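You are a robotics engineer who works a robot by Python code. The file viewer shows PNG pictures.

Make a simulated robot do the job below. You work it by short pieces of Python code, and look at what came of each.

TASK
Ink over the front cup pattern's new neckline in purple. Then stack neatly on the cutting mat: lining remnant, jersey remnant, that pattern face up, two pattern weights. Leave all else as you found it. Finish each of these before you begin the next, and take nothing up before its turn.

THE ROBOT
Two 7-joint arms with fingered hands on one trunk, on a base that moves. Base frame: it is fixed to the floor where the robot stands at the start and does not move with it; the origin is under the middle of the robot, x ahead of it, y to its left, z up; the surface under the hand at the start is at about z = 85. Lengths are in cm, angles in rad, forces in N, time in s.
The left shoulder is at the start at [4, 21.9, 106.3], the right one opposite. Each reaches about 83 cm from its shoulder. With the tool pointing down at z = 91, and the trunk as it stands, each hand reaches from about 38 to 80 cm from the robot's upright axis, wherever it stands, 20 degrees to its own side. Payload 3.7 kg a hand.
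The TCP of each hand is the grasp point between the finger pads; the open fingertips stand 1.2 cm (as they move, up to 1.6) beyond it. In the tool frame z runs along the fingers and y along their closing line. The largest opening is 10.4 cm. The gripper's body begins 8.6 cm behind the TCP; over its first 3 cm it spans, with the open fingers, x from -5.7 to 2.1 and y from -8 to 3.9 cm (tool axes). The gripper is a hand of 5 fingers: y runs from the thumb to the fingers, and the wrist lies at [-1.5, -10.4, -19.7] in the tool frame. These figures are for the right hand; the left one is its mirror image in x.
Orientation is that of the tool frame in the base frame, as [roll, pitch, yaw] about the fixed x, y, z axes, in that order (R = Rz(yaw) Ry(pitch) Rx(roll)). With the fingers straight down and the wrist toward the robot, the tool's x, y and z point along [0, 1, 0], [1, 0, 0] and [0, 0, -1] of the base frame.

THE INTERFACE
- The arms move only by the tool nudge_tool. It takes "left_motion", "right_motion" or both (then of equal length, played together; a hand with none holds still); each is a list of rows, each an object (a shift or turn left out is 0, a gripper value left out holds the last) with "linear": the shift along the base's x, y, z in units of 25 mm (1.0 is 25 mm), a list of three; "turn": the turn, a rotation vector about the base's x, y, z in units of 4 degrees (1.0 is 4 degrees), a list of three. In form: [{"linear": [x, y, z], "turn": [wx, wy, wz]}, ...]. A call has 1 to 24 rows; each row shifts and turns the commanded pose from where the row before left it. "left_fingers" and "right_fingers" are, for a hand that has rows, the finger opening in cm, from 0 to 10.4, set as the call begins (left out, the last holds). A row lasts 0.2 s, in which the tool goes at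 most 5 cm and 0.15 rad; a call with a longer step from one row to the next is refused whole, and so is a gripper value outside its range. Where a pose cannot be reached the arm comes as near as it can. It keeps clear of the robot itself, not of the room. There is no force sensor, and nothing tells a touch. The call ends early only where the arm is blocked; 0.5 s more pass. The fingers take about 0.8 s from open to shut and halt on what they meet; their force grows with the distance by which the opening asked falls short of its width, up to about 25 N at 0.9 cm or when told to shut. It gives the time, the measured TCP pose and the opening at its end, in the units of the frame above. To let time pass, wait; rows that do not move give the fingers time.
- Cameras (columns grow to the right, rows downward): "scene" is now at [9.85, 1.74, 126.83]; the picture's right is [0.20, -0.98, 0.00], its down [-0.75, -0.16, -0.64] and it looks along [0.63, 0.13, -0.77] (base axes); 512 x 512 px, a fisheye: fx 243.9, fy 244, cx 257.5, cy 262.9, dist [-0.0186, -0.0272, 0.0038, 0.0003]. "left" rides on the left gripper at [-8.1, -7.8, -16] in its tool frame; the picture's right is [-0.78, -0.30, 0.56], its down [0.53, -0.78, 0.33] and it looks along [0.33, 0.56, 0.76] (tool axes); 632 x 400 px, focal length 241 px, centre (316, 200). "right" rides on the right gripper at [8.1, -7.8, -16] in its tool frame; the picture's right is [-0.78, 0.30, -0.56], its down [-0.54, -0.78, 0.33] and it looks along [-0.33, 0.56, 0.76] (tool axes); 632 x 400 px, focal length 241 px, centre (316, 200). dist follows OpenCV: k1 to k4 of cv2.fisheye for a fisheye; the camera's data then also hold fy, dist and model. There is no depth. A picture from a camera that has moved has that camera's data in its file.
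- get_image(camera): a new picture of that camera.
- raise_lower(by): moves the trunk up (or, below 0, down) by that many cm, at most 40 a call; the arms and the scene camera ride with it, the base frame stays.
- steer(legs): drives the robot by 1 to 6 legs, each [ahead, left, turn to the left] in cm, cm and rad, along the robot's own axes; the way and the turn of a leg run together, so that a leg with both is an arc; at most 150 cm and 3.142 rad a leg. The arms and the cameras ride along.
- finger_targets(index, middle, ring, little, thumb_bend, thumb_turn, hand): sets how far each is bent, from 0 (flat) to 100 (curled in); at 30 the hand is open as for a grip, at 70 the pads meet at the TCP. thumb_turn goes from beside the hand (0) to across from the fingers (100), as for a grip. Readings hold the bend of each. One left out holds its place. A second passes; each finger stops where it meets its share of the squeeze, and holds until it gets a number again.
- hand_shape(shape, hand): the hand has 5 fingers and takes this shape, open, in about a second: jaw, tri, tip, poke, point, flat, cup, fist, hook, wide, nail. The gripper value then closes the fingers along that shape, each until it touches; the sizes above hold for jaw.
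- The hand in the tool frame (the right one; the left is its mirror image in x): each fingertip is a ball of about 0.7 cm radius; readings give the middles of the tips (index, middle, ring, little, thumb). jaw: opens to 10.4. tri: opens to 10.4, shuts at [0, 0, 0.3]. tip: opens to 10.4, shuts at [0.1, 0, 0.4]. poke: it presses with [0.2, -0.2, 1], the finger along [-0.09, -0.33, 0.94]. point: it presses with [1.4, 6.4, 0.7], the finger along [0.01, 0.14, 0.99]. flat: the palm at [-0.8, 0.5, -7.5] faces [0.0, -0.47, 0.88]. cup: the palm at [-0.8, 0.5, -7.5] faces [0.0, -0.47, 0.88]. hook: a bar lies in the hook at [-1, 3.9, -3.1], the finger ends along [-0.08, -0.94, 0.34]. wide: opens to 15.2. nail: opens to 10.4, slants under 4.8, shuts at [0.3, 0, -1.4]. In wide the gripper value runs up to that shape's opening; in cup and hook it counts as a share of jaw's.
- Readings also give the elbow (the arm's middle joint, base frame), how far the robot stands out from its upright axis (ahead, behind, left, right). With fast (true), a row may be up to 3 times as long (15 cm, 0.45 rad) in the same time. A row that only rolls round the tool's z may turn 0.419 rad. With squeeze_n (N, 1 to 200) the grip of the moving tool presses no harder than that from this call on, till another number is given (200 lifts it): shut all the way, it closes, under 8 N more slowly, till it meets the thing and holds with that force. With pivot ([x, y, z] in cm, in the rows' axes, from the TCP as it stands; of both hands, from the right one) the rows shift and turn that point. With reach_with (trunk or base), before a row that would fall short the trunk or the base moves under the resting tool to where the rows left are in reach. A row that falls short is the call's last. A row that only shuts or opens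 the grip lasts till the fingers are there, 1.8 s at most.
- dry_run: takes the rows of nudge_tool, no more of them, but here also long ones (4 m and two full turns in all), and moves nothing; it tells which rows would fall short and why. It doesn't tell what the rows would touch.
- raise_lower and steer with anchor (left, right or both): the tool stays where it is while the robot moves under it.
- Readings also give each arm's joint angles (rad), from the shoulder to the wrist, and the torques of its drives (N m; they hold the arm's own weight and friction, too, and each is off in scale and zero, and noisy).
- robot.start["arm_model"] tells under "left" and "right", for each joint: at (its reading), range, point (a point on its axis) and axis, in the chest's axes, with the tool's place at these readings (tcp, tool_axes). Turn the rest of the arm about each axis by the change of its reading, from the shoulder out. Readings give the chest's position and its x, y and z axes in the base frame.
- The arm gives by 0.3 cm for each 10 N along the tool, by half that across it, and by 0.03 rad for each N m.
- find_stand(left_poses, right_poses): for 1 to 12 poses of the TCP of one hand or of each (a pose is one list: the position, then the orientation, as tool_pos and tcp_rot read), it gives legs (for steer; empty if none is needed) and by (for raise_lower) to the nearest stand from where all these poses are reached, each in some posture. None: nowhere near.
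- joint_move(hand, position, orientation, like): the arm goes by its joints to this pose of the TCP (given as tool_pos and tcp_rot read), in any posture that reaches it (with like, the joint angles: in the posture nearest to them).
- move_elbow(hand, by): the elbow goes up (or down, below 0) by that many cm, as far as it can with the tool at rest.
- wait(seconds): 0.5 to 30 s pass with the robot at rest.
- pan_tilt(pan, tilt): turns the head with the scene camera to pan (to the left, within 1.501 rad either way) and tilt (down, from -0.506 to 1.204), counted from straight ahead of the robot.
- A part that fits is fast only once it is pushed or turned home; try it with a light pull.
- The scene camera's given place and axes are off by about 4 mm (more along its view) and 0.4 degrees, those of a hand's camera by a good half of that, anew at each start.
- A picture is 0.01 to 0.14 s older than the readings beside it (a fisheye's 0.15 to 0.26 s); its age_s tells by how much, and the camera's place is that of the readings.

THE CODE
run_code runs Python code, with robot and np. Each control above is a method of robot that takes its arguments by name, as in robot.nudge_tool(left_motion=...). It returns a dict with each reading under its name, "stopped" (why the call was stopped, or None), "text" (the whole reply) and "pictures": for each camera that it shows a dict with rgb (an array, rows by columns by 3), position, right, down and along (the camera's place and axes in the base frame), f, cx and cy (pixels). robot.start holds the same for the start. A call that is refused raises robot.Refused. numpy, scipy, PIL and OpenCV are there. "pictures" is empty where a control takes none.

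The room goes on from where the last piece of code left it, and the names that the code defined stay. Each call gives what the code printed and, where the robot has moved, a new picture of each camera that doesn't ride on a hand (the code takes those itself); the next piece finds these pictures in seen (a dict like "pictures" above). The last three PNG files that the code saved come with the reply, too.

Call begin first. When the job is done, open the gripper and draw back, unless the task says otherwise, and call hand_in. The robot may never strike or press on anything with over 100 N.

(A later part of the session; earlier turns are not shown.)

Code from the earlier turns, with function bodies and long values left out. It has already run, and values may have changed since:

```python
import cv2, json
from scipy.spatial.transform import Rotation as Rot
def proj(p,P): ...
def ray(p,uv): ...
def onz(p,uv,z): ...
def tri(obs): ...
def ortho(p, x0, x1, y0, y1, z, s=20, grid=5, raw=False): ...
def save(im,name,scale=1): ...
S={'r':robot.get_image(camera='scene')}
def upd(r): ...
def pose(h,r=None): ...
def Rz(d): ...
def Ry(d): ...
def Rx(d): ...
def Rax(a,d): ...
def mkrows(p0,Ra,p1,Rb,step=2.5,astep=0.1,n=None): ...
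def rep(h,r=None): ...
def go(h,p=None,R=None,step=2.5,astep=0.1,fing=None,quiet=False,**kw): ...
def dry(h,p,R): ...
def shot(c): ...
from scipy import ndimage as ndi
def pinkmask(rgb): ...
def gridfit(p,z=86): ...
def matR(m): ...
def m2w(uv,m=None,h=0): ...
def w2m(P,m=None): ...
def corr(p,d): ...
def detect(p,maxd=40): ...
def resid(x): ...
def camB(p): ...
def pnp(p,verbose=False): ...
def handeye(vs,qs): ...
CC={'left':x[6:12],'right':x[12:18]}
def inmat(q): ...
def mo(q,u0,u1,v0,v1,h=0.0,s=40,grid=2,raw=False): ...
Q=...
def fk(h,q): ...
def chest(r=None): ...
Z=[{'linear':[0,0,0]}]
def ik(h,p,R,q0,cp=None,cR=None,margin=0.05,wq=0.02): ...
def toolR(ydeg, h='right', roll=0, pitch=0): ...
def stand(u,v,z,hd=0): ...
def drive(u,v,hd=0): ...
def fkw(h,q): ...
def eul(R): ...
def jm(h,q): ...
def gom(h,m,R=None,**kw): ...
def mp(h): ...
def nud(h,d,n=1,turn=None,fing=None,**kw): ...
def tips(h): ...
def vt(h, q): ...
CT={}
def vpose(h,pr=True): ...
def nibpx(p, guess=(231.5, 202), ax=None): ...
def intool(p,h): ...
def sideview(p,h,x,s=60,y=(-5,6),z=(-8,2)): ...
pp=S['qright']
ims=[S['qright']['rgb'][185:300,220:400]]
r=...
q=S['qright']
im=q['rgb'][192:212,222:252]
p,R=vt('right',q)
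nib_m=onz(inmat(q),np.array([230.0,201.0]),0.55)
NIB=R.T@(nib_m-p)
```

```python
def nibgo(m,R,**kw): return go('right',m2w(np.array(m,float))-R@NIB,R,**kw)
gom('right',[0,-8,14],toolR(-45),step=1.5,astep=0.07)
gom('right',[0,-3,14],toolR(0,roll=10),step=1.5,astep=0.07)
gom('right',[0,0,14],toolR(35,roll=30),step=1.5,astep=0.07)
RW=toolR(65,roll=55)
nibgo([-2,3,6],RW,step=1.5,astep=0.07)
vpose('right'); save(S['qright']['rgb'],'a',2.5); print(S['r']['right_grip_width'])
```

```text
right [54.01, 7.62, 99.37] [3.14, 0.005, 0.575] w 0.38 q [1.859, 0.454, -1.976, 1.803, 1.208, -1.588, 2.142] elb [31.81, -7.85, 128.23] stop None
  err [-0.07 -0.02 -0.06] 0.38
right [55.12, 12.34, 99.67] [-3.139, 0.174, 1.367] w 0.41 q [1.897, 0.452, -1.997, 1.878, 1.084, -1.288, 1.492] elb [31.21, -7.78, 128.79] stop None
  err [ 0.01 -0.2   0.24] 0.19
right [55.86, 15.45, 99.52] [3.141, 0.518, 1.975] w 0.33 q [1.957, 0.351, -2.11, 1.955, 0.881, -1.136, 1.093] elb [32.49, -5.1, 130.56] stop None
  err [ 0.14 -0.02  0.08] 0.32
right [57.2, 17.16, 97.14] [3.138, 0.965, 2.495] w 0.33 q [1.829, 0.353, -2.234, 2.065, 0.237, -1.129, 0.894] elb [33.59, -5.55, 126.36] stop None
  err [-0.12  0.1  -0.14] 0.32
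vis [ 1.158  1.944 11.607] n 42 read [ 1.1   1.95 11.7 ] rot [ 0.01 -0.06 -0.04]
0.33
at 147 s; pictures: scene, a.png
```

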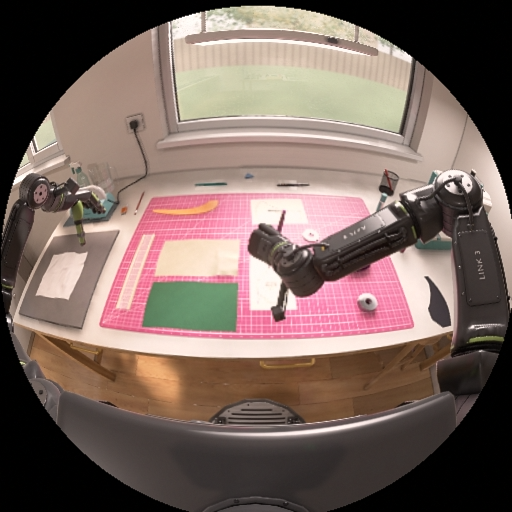

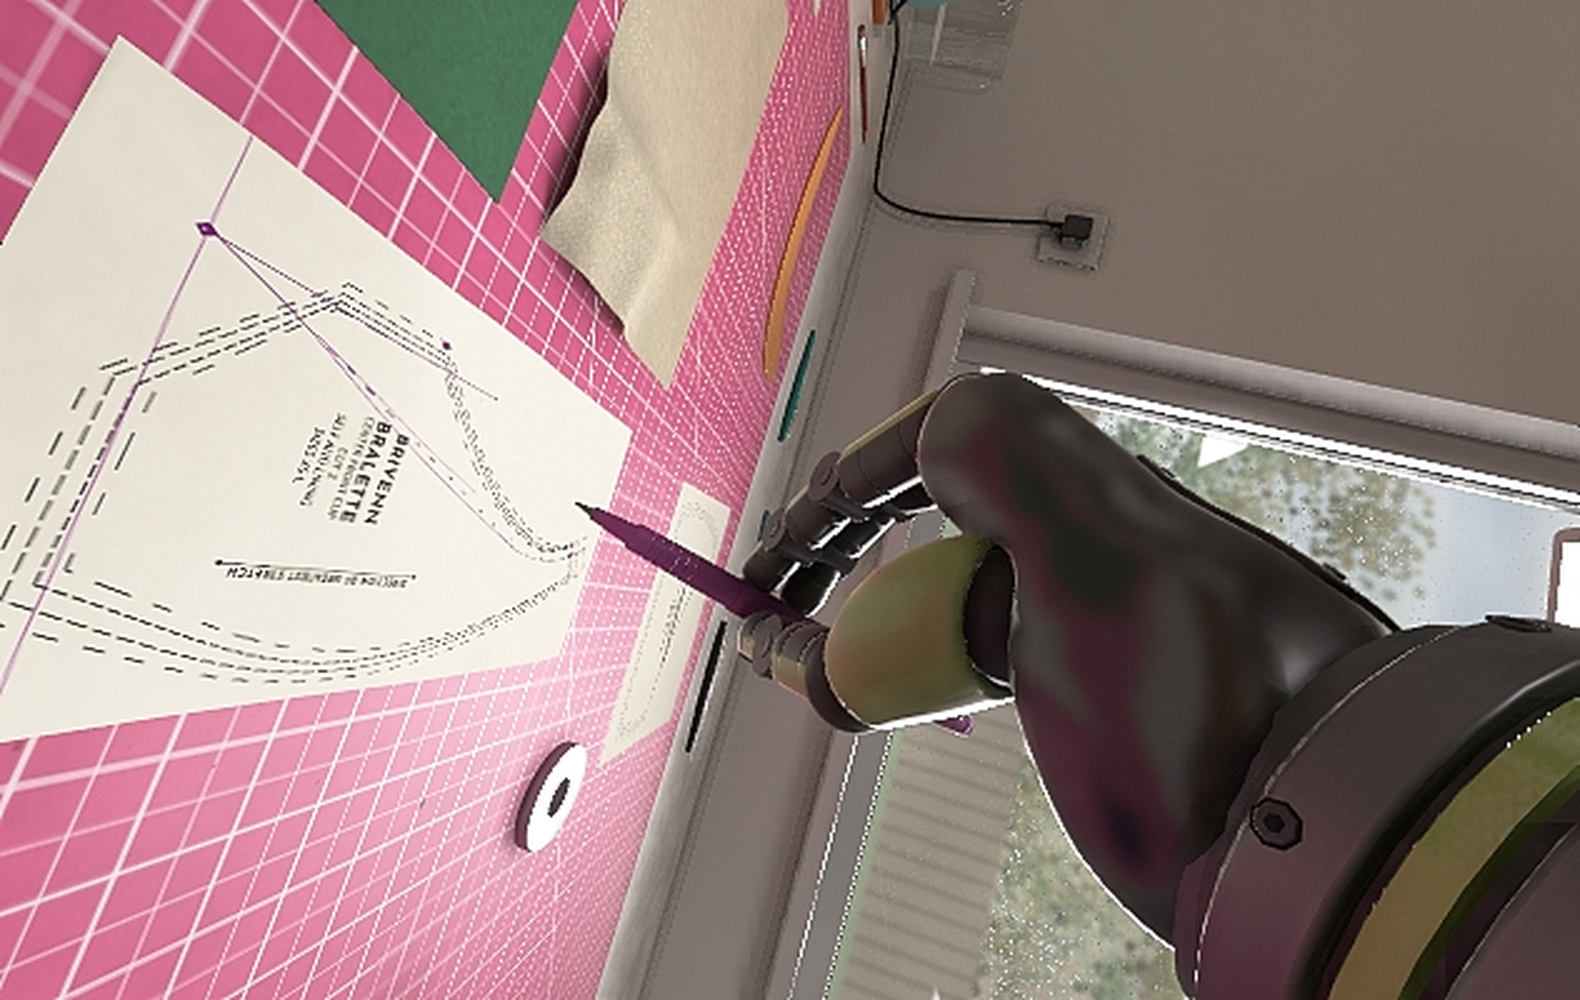

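```python
upd(robot.hand_shape(shape='tri',hand='left'))
upd(robot.nudge_tool(left_motion=Z*3,left_fingers=2))
gom('left',[5,35,14],toolR(-35,'left'))
gom('left',[9,20,5],toolR(-50,'left'),step=2)
nibgo([-2,3.5,2.0],RW,step=1)
vpose('right'); vpose('left')
ql,qr=S['qleft'],S['qright']
p,R=vt('right',qr); nm=p+R@NIB; print(nm, proj(inmat(ql),nm), proj(inmat(qr),nm))
save(ql['rgb'],'a',2.5)
def crop(q,m,r=15,s=20):
    uv=proj(inmat(q),np.array(m,float)); x0,y0=int(round(uv[0]))-r,int(round(uv[1]))-r
    M=np.array([[s,0,(0.5-x0)*s-0.5],[0,s,(0.5-y0)*s-0.5]],float)
    im=cv2.warpAffine(q['rgb'],M,(2*r*s,2*r*s),flags=cv2.INTER_CUBIC)
    c=M@np.r_[uv,1]; cv2.circle(im,(int(c[0]),int(c[1])),5,(0,255,0),1)
    return im,(x0,y0)
i1,o1=crop(ql,nm); i2,o2=crop(qr,nm); print(o1,o2); save(np.hstack([i1,i2]),'b')
```

```text
left [67.79, 48.74, 99.62] [-3.139, 0.001, 0.758] w 1.92 q [1.002, 0.89, -0.721, 1.548, 1.297, -1.292, -0.168] elb [38.02, 72.31, 110.17] stop None
  err [0.   0.03 0.18] 0.3
left [68.25, 33.14, 90.26] [3.137, -0.002, 0.485] w 1.92 q [0.998, 0.517, -0.885, 1.295, 1.204, -1.14, -0.361] elb [42.07, 61.93, 105.92] stop None
  err [-0.38 -0.07 -0.18] 0.48
right [57.39, 17.55, 93.21] [3.14, 0.959, 2.498] w 0.36 q [1.667, 0.353, -2.203, 1.997, 0.131, -1.159, 0.862] elb [34.03, -5.89, 122.38] stop None
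  err [-0.04  0.   -0.07] 0.08
vis [1.203 2.329 7.854] n 27 read [1.21 2.37 7.77] rot [-0.11 -0.28 -0.12]
vis [ 8.639 19.682  4.711] n 51 read [ 8.64 19.86  4.8 ] rot [ 0.04 -0.15  0.02]
[-2.0107555   3.44836741  1.99592569] [507.00644167  68.06530072] [230. 201.]
(492, 53) (215, 186)
at 156 s; pictures: scene, a.png, b.png
```

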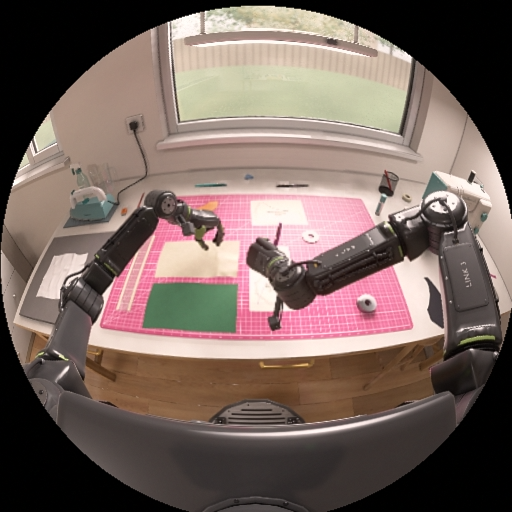

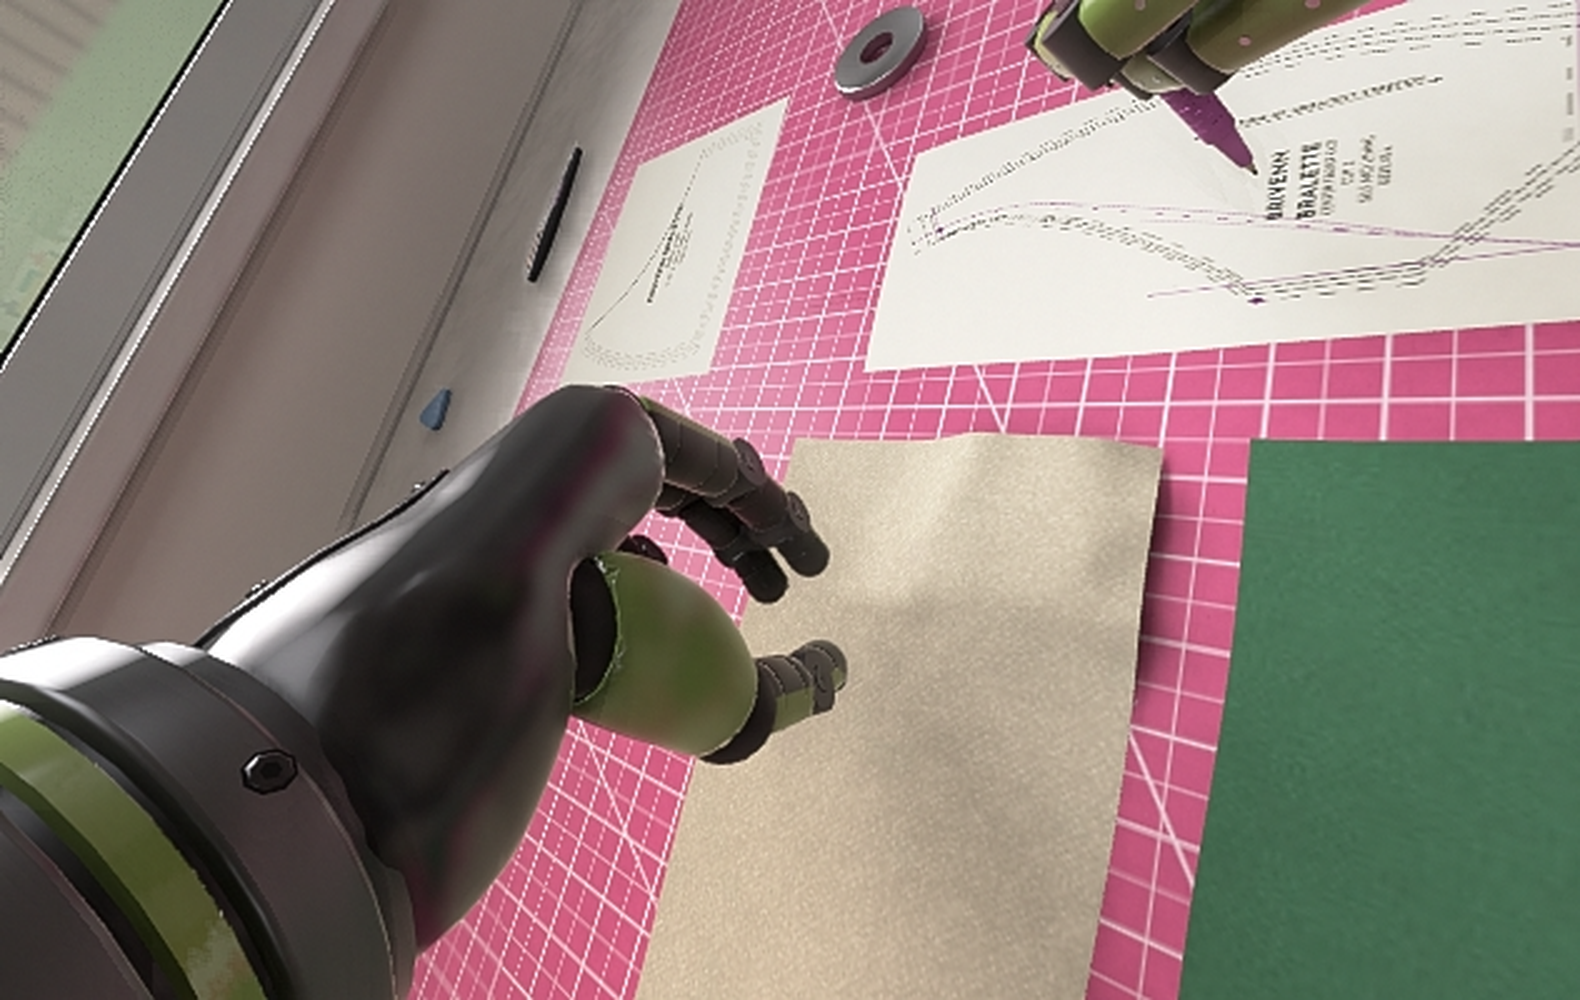

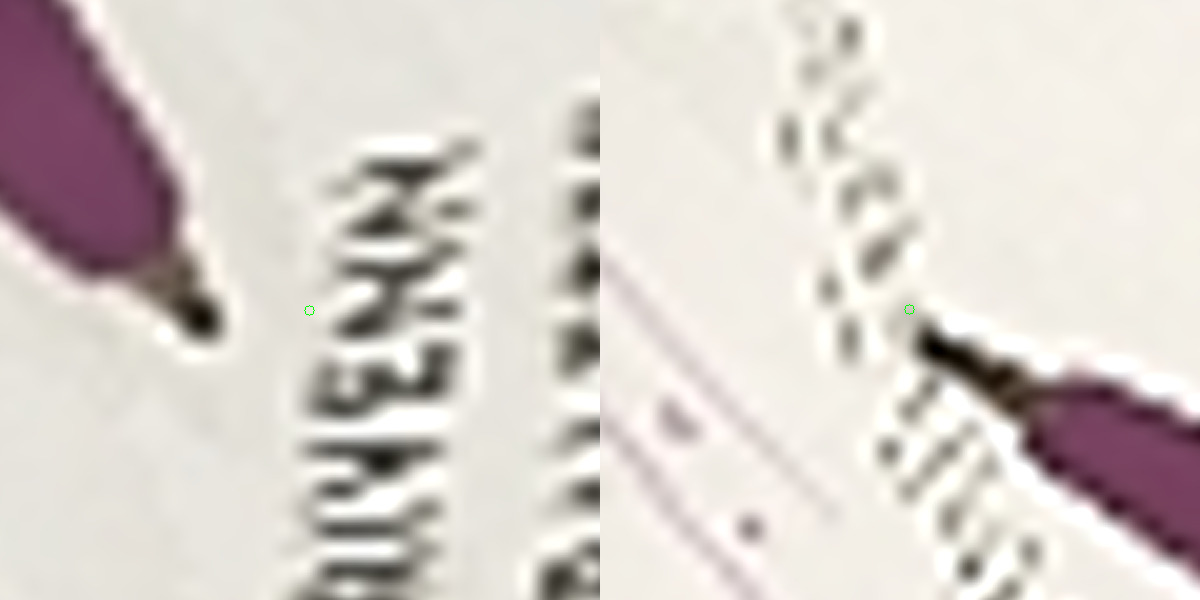

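```python
X,e=tri([(inmat(ql),np.array([502.25,69.25])),(inmat(qr),np.array([230.5,202.25]))]); print(X,e,R.T@(X-p))
print(qr['res'],ql['res'])
# neckline from the close views
from scipy.interpolate import UnivariateSpline, PchipInterpolator
guess=np.array([(-8.67,5.9),(-7.5,5.57),(-6,5.05),(-4,4.28),(-2,3.53),(0,2.8),(2,2.07),(4,1.36),(5,1.03),(6,0.83),(7.4,0.76),(8.4,0.87),(9.85,1.22),(11,1.7)])
g=PchipInterpolator(guess[:,0],guess[:,1])
pts=[]
for k in ['b','c1']:
    im=mo(Q[k],-12,14,-6,10,0.03,s=50,raw=True).astype(np.float32)
    pur=cv2.GaussianBlur((im[...,0]+im[...,2])/2-im[...,1],(0,0),1.5)
    for u in np.arange(-8.4,9.7,0.2):
        r=int(round((14-u)*50)); c0=int(round((10-g(u))*50)); seg=pur[r-2:r+3,c0-6:c0+7].mean(0)
        if im[r,c0].sum()<30: continue
        w=np.clip(seg-seg.min()-0.3*np.ptp(seg),0,None)
        pts.append((u,10-(c0-6+(w*np.arange(13)).sum()/w.sum())/50))
pts=np.array(pts+[(-8.67,5.9)]*4+[(9.85,1.22)]*4); pts=pts[np.argsort(pts[:,0])]
from scipy.interpolate import LSQUnivariateSpline
NECK=LSQUnivariateSpline(pts[:,0],pts[:,1],[-6,-2,3,5,7]); print(np.std(NECK(pts[:,0])-pts[:,1]))
def showneck(q,name='a',s=70,draw=True):
    im=mo(q,-11,12.5,-1.5,8.5,0.03,s=s)
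    if draw:
        for u in np.arange(-8.67,9.86,0.5): cv2.circle(im,(int(round((8.5-NECK(u))*s)),int(round((12.5-u)*s))),2,(0,200,0),-1)
    return im
save(np.hstack([showneck(Q['b']),showneck(Q['c1'])]),'a')
```

```text
[-1.72246594  3.38940884  1.90934438] [array([-0., -0.]), array([-0., -0.])] [ 6.650897   -0.2865577   0.84315009]
0.04790577765717785 0.042401594076494575
0.031083587884965604
at 156 s; pictures: a.png
```

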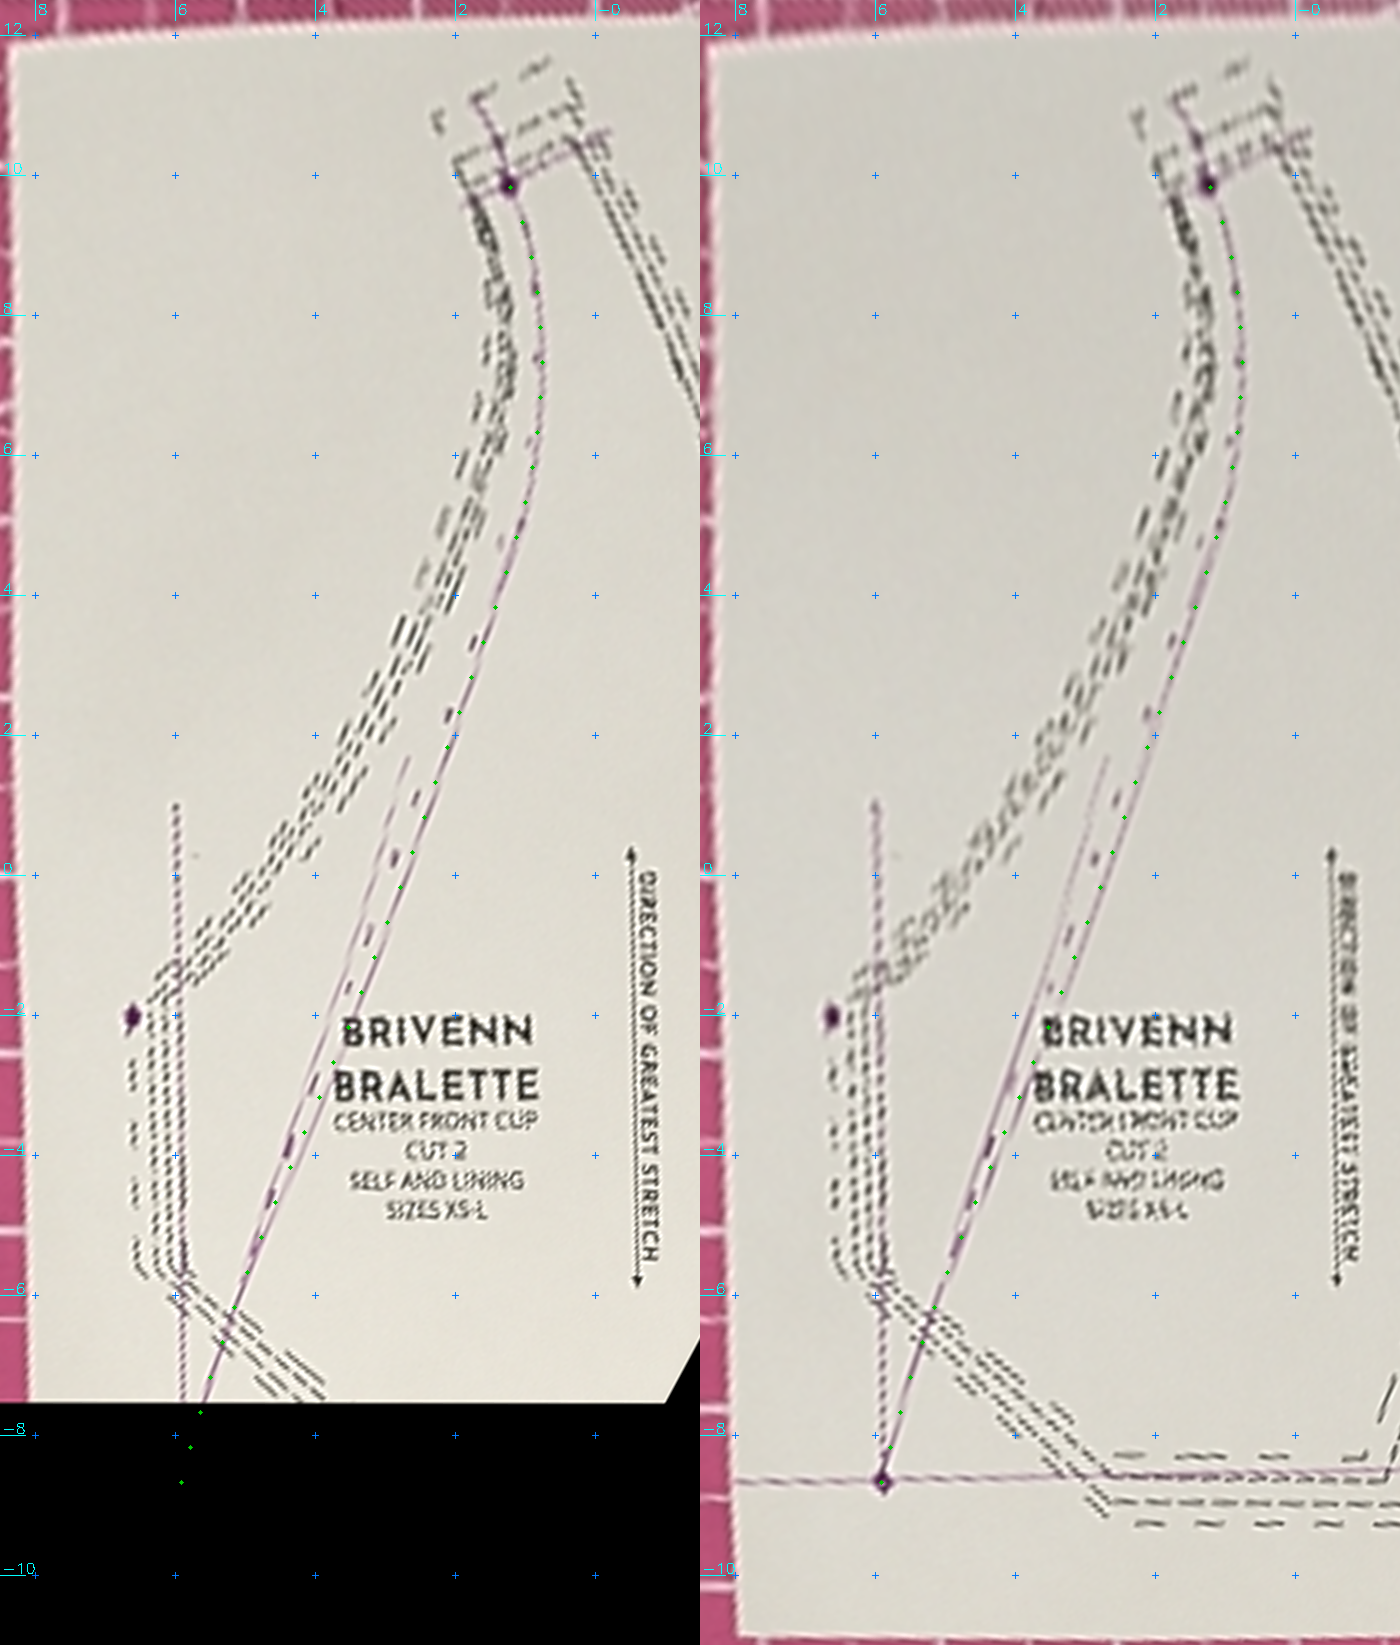

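```python
NIB=R.T@(X-p); print(NIB)
def detect(p,maxd=42):
    g=p['rgb'][...,1].astype(np.float32); pm=ndi.binary_erosion(pinkmask(p['rgb']),iterations=1).astype(np.float32)
    I,J=np.meshgrid(np.arange(-13,31),np.arange(-27,40),indexing='ij'); C=np.stack([I.ravel(),J.ravel()],-1); W=m2w(C*1.27)
    uv0=proj(p,W); dist=np.linalg.norm(W-p['position'],axis=1)
    du=proj(p,m2w(C*1.27+[0.1,0]))-uv0; dv=proj(p,m2w(C*1.27+[0,0.1]))-uv0
    ar=abs(du[:,0]*dv[:,1]-du[:,1]*dv[:,0]); resn=ar/np.maximum(np.linalg.norm(du,axis=1),np.linalg.norm(dv,axis=1))*10
    with np.errstate(invalid='ignore'):
        ok=(dist<maxd)&(uv0[:,0]>6)&(uv0[:,0]<p['rgb'].shape[1]-6)&(uv0[:,1]>6)&(uv0[:,1]<p['rgb'].shape[0]-6)
        ok&=(((C%2==0).all(1))&(resn>2.5))|(resn>6.5)
    t=np.linspace(-0.62,0.62,32); UU,VV=np.meshgrid(t,t,indexing='ij'); res=[]
    for c in C[ok]*1.27:
        uv=proj(p,m2w(np.stack([UU+c[0],VV+c[1]],-1))).astype(np.float32)
        if cv2.remap(pm,uv[...,0],uv[...,1],cv2.INTER_LINEAR).mean()<0.97: continue
        pa=cv2.remap(g,uv[...,0],uv[...,1],cv2.INTER_LINEAR); off=[]
        for ax in (1,0):
            pr=pa.mean(ax); pr=pr-np.percentile(pr,25); k=np.argmax(ndi.gaussian_filter1d(pr,1.5))
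            if k<3 or k>28 or pr[k]<15: break
            w=np.clip(pr-0.3*pr[k],0,None)*(abs(np.arange(32)-k)<=5); off.append((w*t).sum()/w.sum())
        if len(off)==2: res.append([c[0],c[1],*proj(p,m2w(c+off))])
    return np.array(res).reshape(-1,4)
gom('left',[3,21,5],toolR(-50,'left'),step=2)
nibgo([-8.67,5.9,1.0],RW,step=1)
def nibs(pr=True):
    p,R=vpose('right',False); n=p+R@NIB; pw,Rw=pose('right'); n2=w2m(pw+Rw@NIB)
    if pr: print('nib vis',np.round(n,2),'read',np.round(n2,2),'n',S['qright']['n'],'w',S['r']['right_grip_width'])
    return n
n=nibs(); nud('right',np.array([-8.67,5.9,0.5])-n,n=2); n=nibs(); vpose('left')
i1,o1=crop(S['qleft'],n,r=30,s=12); i2,o2=crop(S['qright'],n,r=30,s=12); print(o1,o2); save(np.hstack([i1,i2]),'b')
save(np.vstack([S['qleft']['rgb'],S['qright']['rgb']]),'a',1.8)
```

```text
[ 6.650897   -0.2865577   0.84315009]
left [63.11, 35.49, 90.36] [-3.136, -0.001, 0.497] w 1.92 q [0.888, 0.661, -0.871, 1.585, 1.162, -1.152, -0.208] elb [39.13, 66.41, 105.16] stop None
  err [ 0.15  0.08 -0.08] 0.44
right [51.13, 21.46, 92.48] [3.14, 0.959, 2.498] w 0.28 q [1.59, 0.258, -2.185, 2.145, 0.113, -1.424, 0.901] elb [35.19, -3.13, 120.25] stop None
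  err [0.01 0.08 0.11] 0.08
nib vis [-8.69  5.85  1.08] read [-8.68  5.98  1.12] n 51 w 0.28
nib vis [-8.63  5.84  0.49] read [-8.72  5.85  0.56] n 48 w 0.36
vis [ 3.079 20.818  4.992] n 81 read [ 3.16 21.07  4.91] rot [-0.04  0.02 -0.02]
(494, 65) (200, 172)
at 159 s; pictures: scene, b.png, a.png
```

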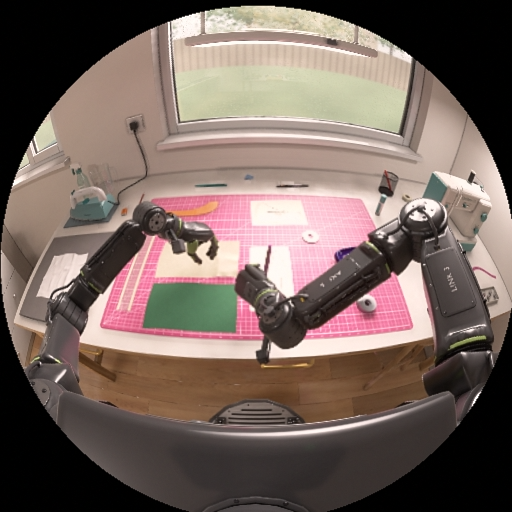

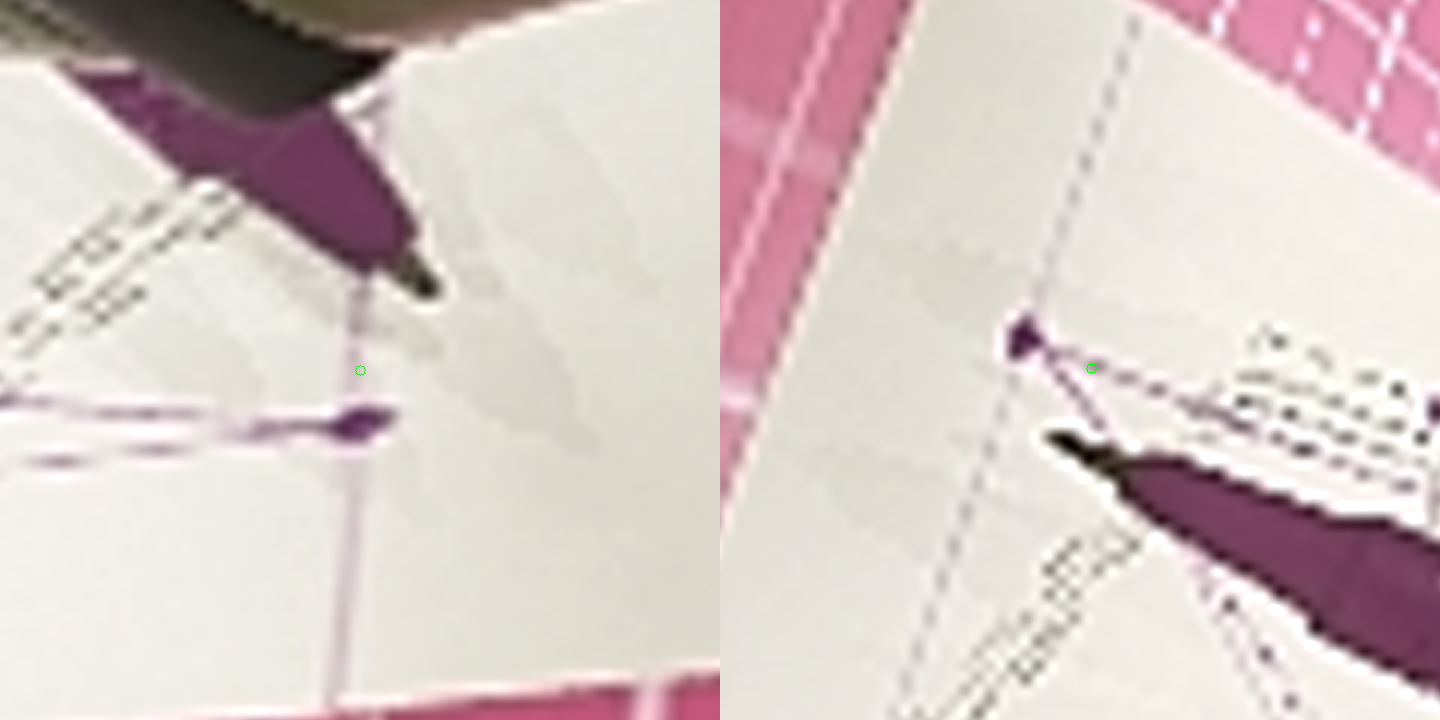

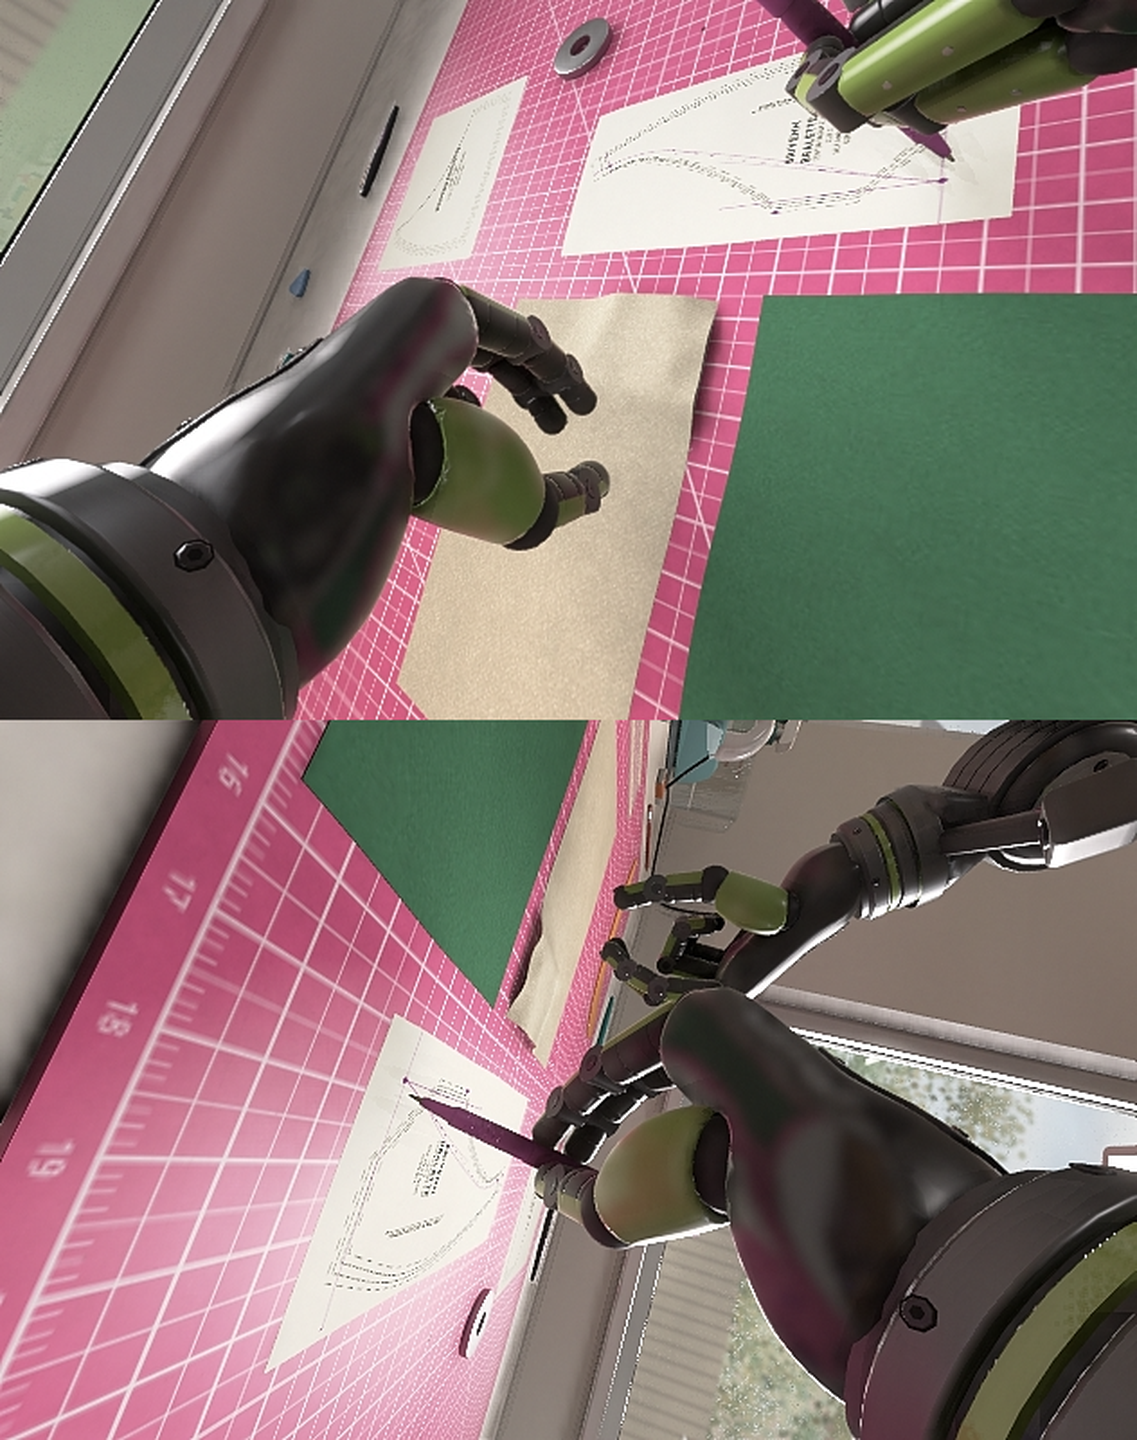

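```python
def nibfind(q,guess,dirn,r=22):
    # far end of the dark pen shape along dirn, near guess
    s=6; x0,y0=int(round(guess[0]))-r,int(round(guess[1]))-r
    M=np.array([[s,0,-x0*s],[0,s,-y0*s]],float)
    im=cv2.warpAffine(q['rgb'],M,(2*r*s,2*r*s),flags=cv2.INTER_LINEAR).astype(np.float32)
    G=im[...,1]; bg=np.percentile(G,75); m=G<0.55*bg
    lab,nl=ndi.label(m); k=np.argmax(np.bincount(lab.ravel())[1:])+1
    yy,xx=np.nonzero(lab==k); P=np.stack([xx/s+x0,yy/s+y0],-1); t=P@dirn
    end=P[t>t.max()-1.5].mean(0); return end+dirn*(t.max()-0.3-end@dirn)
def nibtri(left=True,pr=True,newleft=True):
    global NIB
    p,R=vpose('right',False); qr=inmat(S['qright'])
    if newleft:
        l=shot('left'); S['qleft']=pnp(l)
    ql=inmat(S['qleft']); n=p+R@NIB; out=[]
    for q in (ql,qr):
        g=proj(q,n); d=g-proj(q,n-R[:,0]*0.5); d/=np.linalg.norm(d); out.append((q,nibfind(q,g-4*d,d)))
    X,e=tri(out); t=R.T@(X-p)
    if pr: print('nib',np.round(X,2),'tool',np.round(t,2),'e',np.round(np.linalg.norm(e[1]),1),'px',np.round(out[1][1],1),'w',S['r']['right_grip_width'],[S['r']['right_fingertips'][k] for k in (0,1,4)])
    return X,t
X,NIB=nibtri()
nud('right',[0,0,1],n=2); X,NIB=nibtri()
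for i in range(3):
    upd(robot.wait(seconds=2)); X,NIB=nibtri()
for i in range(4):
    nud('right',[0.5*(-1)**i,0,0],n=3); X,NIB=nibtri()
save(S['qright']['rgb'][170:300,210:400],'a',6)
```

```text
nib [-8.93  5.38  0.56] tool [ 6.63 -0.82  0.74] e 0.1 px [227.3 207.8] w 0.36 [[0.93, 0.71, 0.45], [-0.92, 0.89, 0.4], [-0.1, -1.09, 0.32]]
nib [-8.79  5.79  1.53] tool [ 6.66 -0.45  0.81] e 0.1 px [229.3 203.7] w 0.43 [[0.77, 0.71, 0.39], [-0.92, 0.89, 0.4], [-0.06, -1.11, 0.3]]
nib [-8.75  5.81  1.5 ] tool [ 6.66 -0.37  0.82] e 0.1 px [229.8 202.8] w 0.44 [[0.77, 0.71, 0.39], [-0.92, 0.89, 0.4], [-0.06, -1.11, 0.3]]
nib [-8.79  5.72  1.55] tool [ 6.62 -0.46  0.79] e 0.1 px [229.8 203.9] w 0.44 [[0.77, 0.71, 0.39], [-0.92, 0.89, 0.4], [-0.06, -1.11, 0.3]]
nib [-8.74  5.78  1.45] tool [ 6.7  -0.39  0.86] e 0.2 px [229.1 202.9] w 0.42 [[0.77, 0.71, 0.39], [-0.83, 0.76, 0.33], [-0.06, -1.11, 0.3]]
nib [-8.19  5.81  1.42] tool [ 6.69 -0.4   0.87] e 0.2 px [229.1 203.2] w 0.42 [[0.77, 0.71, 0.39], [-0.83, 0.76, 0.33], [-0.06, -1.11, 0.3]]
nib [-8.55  5.68  1.43] tool [ 6.66 -0.38  0.9 ] e 0.1 px [229.5 203.6] w 0.38 [[0.88, 0.83, 0.42], [-0.94, 0.93, 0.48], [-0.06, -1.11, 0.3]]
nib [-8.18  5.74  1.35] tool [ 6.67 -0.38  0.91] e 0.1 px [229.2 203.4] w 0.38 [[0.88, 0.83, 0.42], [-0.94, 0.93, 0.48], [-0.06, -1.11, 0.3]]
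nib [-8.66  5.68  1.5 ] tool [ 6.65 -0.37  0.91] e 0.0 px [229.7 203.5] w 0.37 [[0.88, 0.83, 0.42], [-0.94, 0.93, 0.48], [-0.06, -1.11, 0.3]]
at 170 s; pictures: scene, a.png
```

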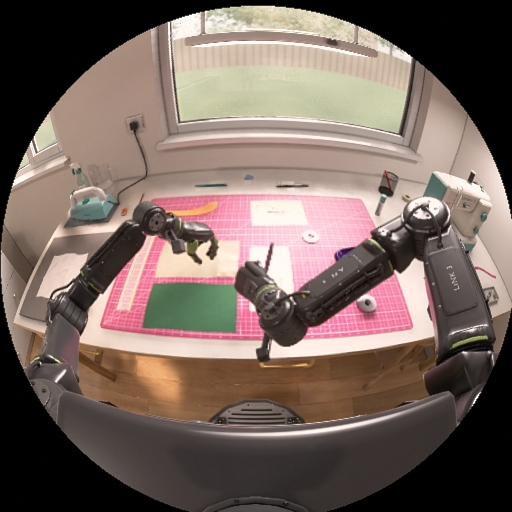

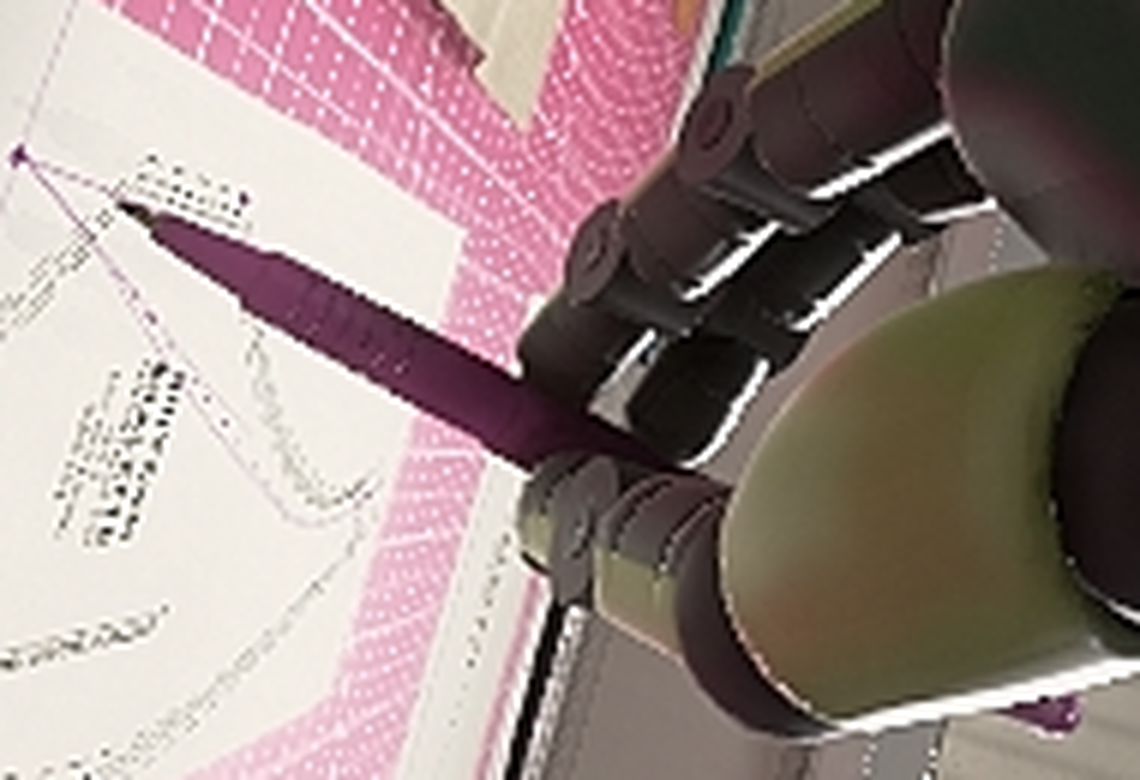

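```python
def nibpx():
    p=robot.get_image(camera='right')['pictures']['right']
    return nibfind(p,np.array([232.,205]),np.array([-0.87,-0.49]))
nibgo([-4,6,2.0],RW,step=1,quiet=True)
for i in range(24):
    r=upd(robot.wait(seconds=0.5)) if i<12 else nud('right',[0.3*(-1)**i,0,0],n=2)
    print(r['t'],np.round(nibpx(),1),r['right_grip_width'],r['right_bend'])
```

```text
172.1 [230.9 202.7] 0.41 [69.0, 69.0, 100.0, 100.0, 68.0, 100.0]
172.6 [230.9 202.7] 0.41 [69.0, 69.0, 100.0, 100.0, 68.0, 100.0]
173.1 [230.9 202.7] 0.41 [69.0, 69.0, 100.0, 100.0, 68.0, 100.0]
173.7 [230.9 202.7] 0.41 [69.0, 69.0, 100.0, 100.0, 68.0, 100.0]
174.2 [230.9 202.7] 0.41 [69.0, 69.0, 100.0, 100.0, 68.0, 100.0]
174.7 [230.9 202.7] 0.41 [69.0, 69.0, 100.0, 100.0, 68.0, 100.0]
175.2 [230.  202.9] 0.4 [69.0, 69.0, 100.0, 100.0, 68.0, 100.0]
175.7 [230.  202.9] 0.4 [69.0, 69.0, 100.0, 100.0, 68.0, 100.0]
176.2 [230.  202.9] 0.4 [69.0, 69.0, 100.0, 100.0, 68.0, 100.0]
176.7 [230.  202.9] 0.4 [69.0, 69.0, 100.0, 100.0, 68.0, 100.0]
177.2 [230.  202.9] 0.4 [69.0, 69.0, 100.0, 100.0, 68.0, 100.0]
177.7 [230.  202.9] 0.4 [69.0, 69.0, 100.0, 100.0, 68.0, 100.0]
178.3 [229.9 202.8] 0.4 [69.0, 69.0, 100.0, 100.0, 68.0, 100.0]
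178.9 [230. 203.] 0.4 [69.0, 69.0, 100.0, 100.0, 68.0, 100.0]
179.6 [230. 203.] 0.4 [69.0, 69.0, 100.0, 100.0, 68.0, 100.0]
180.2 [230.1 202.9] 0.4 [69.0, 69.0, 100.0, 100.0, 68.0, 100.0]
180.9 [230.1 202.9] 0.4 [69.0, 69.0, 100.0, 100.0, 68.0, 100.0]
181.8 [230.8 201.8] 0.39 [69.0, 69.0, 100.0, 100.0, 68.0, 100.0]
182.6 [230.8 201.8] 0.39 [69.0, 69.0, 100.0, 100.0, 68.0, 100.0]
183.1 [230.8 201.8] 0.39 [69.0, 69.0, 100.0, 100.0, 68.0, 100.0]
183.8 [230.6 202.8] 0.39 [69.0, 69.0, 100.0, 100.0, 68.0, 100.0]
184.5 [230.6 202.8] 0.39 [69.0, 69.0, 100.0, 100.0, 68.0, 100.0]
185.4 [230.6 202.9] 0.39 [69.0, 69.0, 100.0, 100.0, 68.0, 100.0]
186.2 [230.6 202.9] 0.39 [69.0, 69.0, 100.0, 100.0, 68.0, 100.0]
at 186 s; pictures: scene
```

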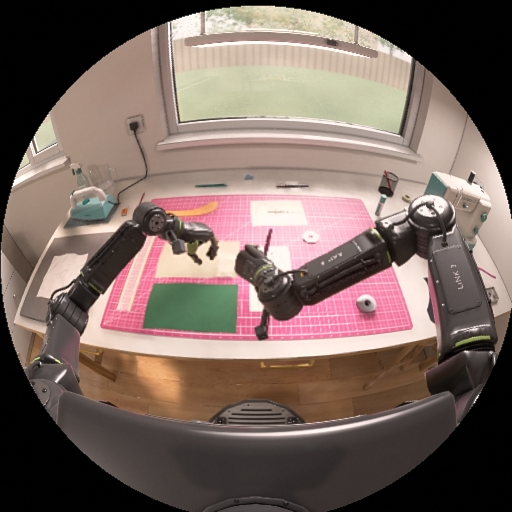

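```python
X,NIB=nibtri()
nibgo([-8.67,5.9,0.9],RW,step=1,quiet=True)
X,NIB=nibtri()
def both(n,name='b',r=30,s=12):
    i1,o1=crop(S['qleft'],n,r=r,s=s); i2,o2=crop(S['qright'],n,r=r,s=s); save(np.hstack([i1,i2]),name)
nud('right',np.array([-8.67,5.9,0.45])-X,n=2); X,NIB=nibtri()
nud('right',np.array([-8.67,5.9,0.25])-X,n=2); X,t=nibtri()
both(X)
```

```text
nib [-3.97  5.97  2.  ] tool [ 6.61 -0.35  0.79] e 0.2 px [230.6 202.8] w 0.39 [[0.85, 0.74, 0.38], [-0.94, 0.93, 0.48], [-0.06, -1.11, 0.3]]
nib [-8.81  5.79  0.97] tool [ 6.64 -0.36  0.77] e 0.0 px [230.4 202.8] w 0.39 [[0.85, 0.74, 0.38], [-0.94, 0.93, 0.48], [-0.06, -1.11, 0.3]]
nib [-8.61  5.88  0.33] tool [ 6.65 -0.37  0.79] e 0.1 px [230.  202.8] w 0.39 [[0.85, 0.74, 0.38], [-0.94, 0.93, 0.48], [-0.06, -1.11, 0.3]]
nib [-8.7   6.09  0.3 ] tool [ 6.69 -0.32  0.79] e 0.8 px [230.3 202.8] w 0.39 [[0.85, 0.74, 0.38], [-0.94, 0.93, 0.48], [-0.06, -1.11, 0.3]]
at 189 s; pictures: scene, b.png
```

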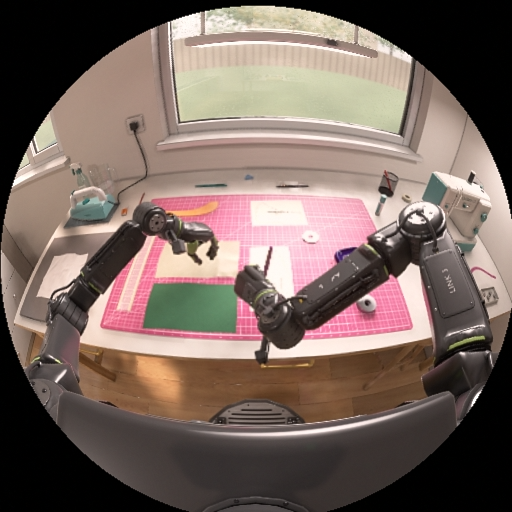

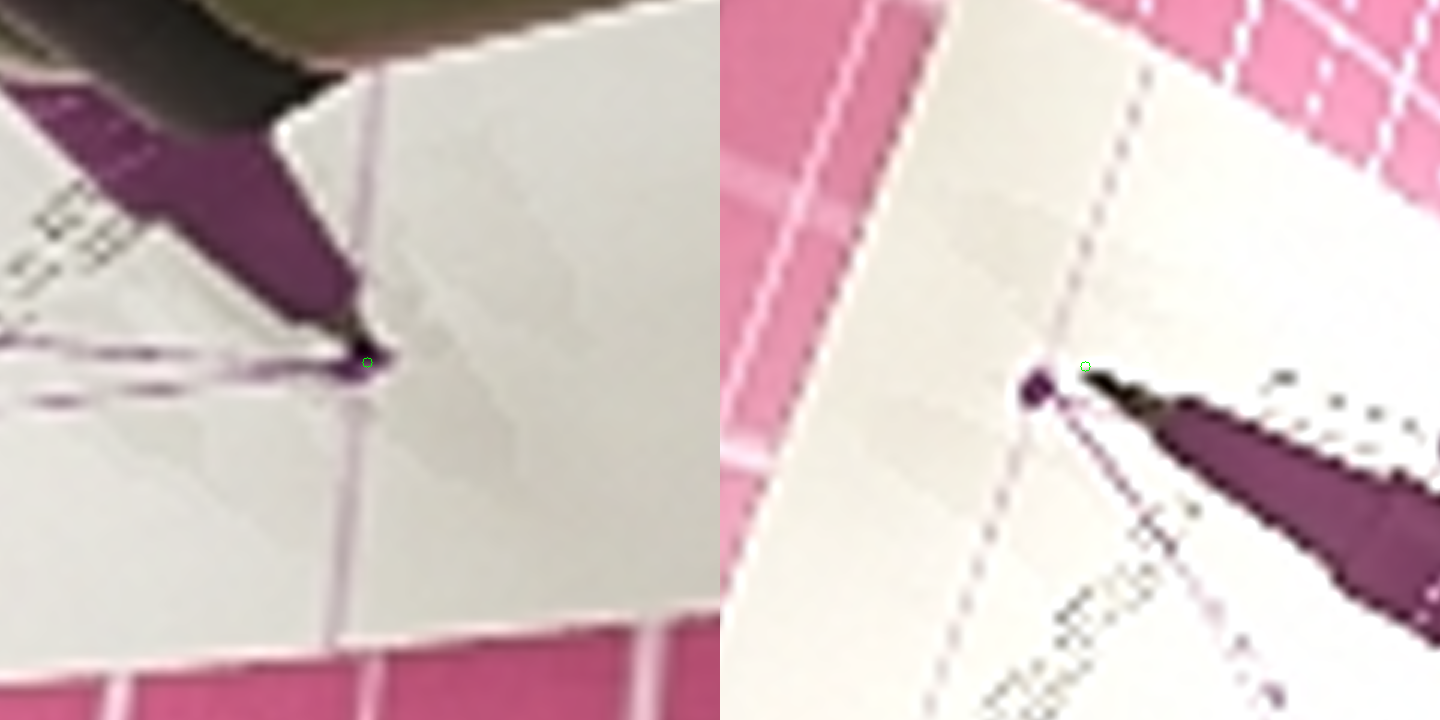

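```python
NIB=np.array([6.65,-0.36,0.79])
def conepx(q):
    # sideways place of the pen's cone and barrel in the right picture
    d=np.array([-0.87,-0.49]); nrm=np.array([-0.49,0.87]); out=[]
    G=q['rgb'][...,1].astype(np.float32)
    for s0 in (14,40):
        c=np.array([230.3,202.8])-d*s0; t=np.arange(-14,14.01,0.25); a=np.arange(-3,3.01,0.5)
        P=c+t[None,:,None]*nrm-a[:,None,None]*d
        pr=cv2.remap(G,P[...,0].astype(np.float32),P[...,1].astype(np.float32),cv2.INTER_LINEAR).mean(0)
        lo=pr.min(); hi=np.percentile(pr,75); w=np.clip((lo+0.6*(hi-lo)-pr)/(0.3*(hi-lo)),0,1); out.append((w*t).sum()/w.sum())
    return np.round(out,2)
def st():
    n=nibs(); print('    cone',conepx(S['qright']),S['r']['right_joint torques']); return n
n=st()
nud('right',[0.03,-0.1,-0.2],n=2); n=st()
nud('right',[0.0,0,-0.12],n=2); n=st()
vpose('left',False); both(n)
```

```text
nib vis [-8.7   6.05  0.33] read [-8.78  6.09  0.39] n 42 w 0.39
    cone [-0.09 -0.29] [9.92, -0.81, 4.82, -0.2, -1.3, -0.59, -0.11]
nib vis [-8.68  5.94  0.09] read [-8.77  6.05  0.23] n 42 w 0.39
    cone [-0.13 -0.32] [10.07, -0.38, 5.14, -0.98, -1.28, -0.54, -0.07]
nib vis [-8.76  5.94  0.02] read [-8.82  6.09  0.05] n 40 w 0.33
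    cone [1.77 0.88] [9.63, -1.24, 4.94, -0.39, -1.2, -0.54, 0.02]
at 190 s; pictures: scene, b.png
```

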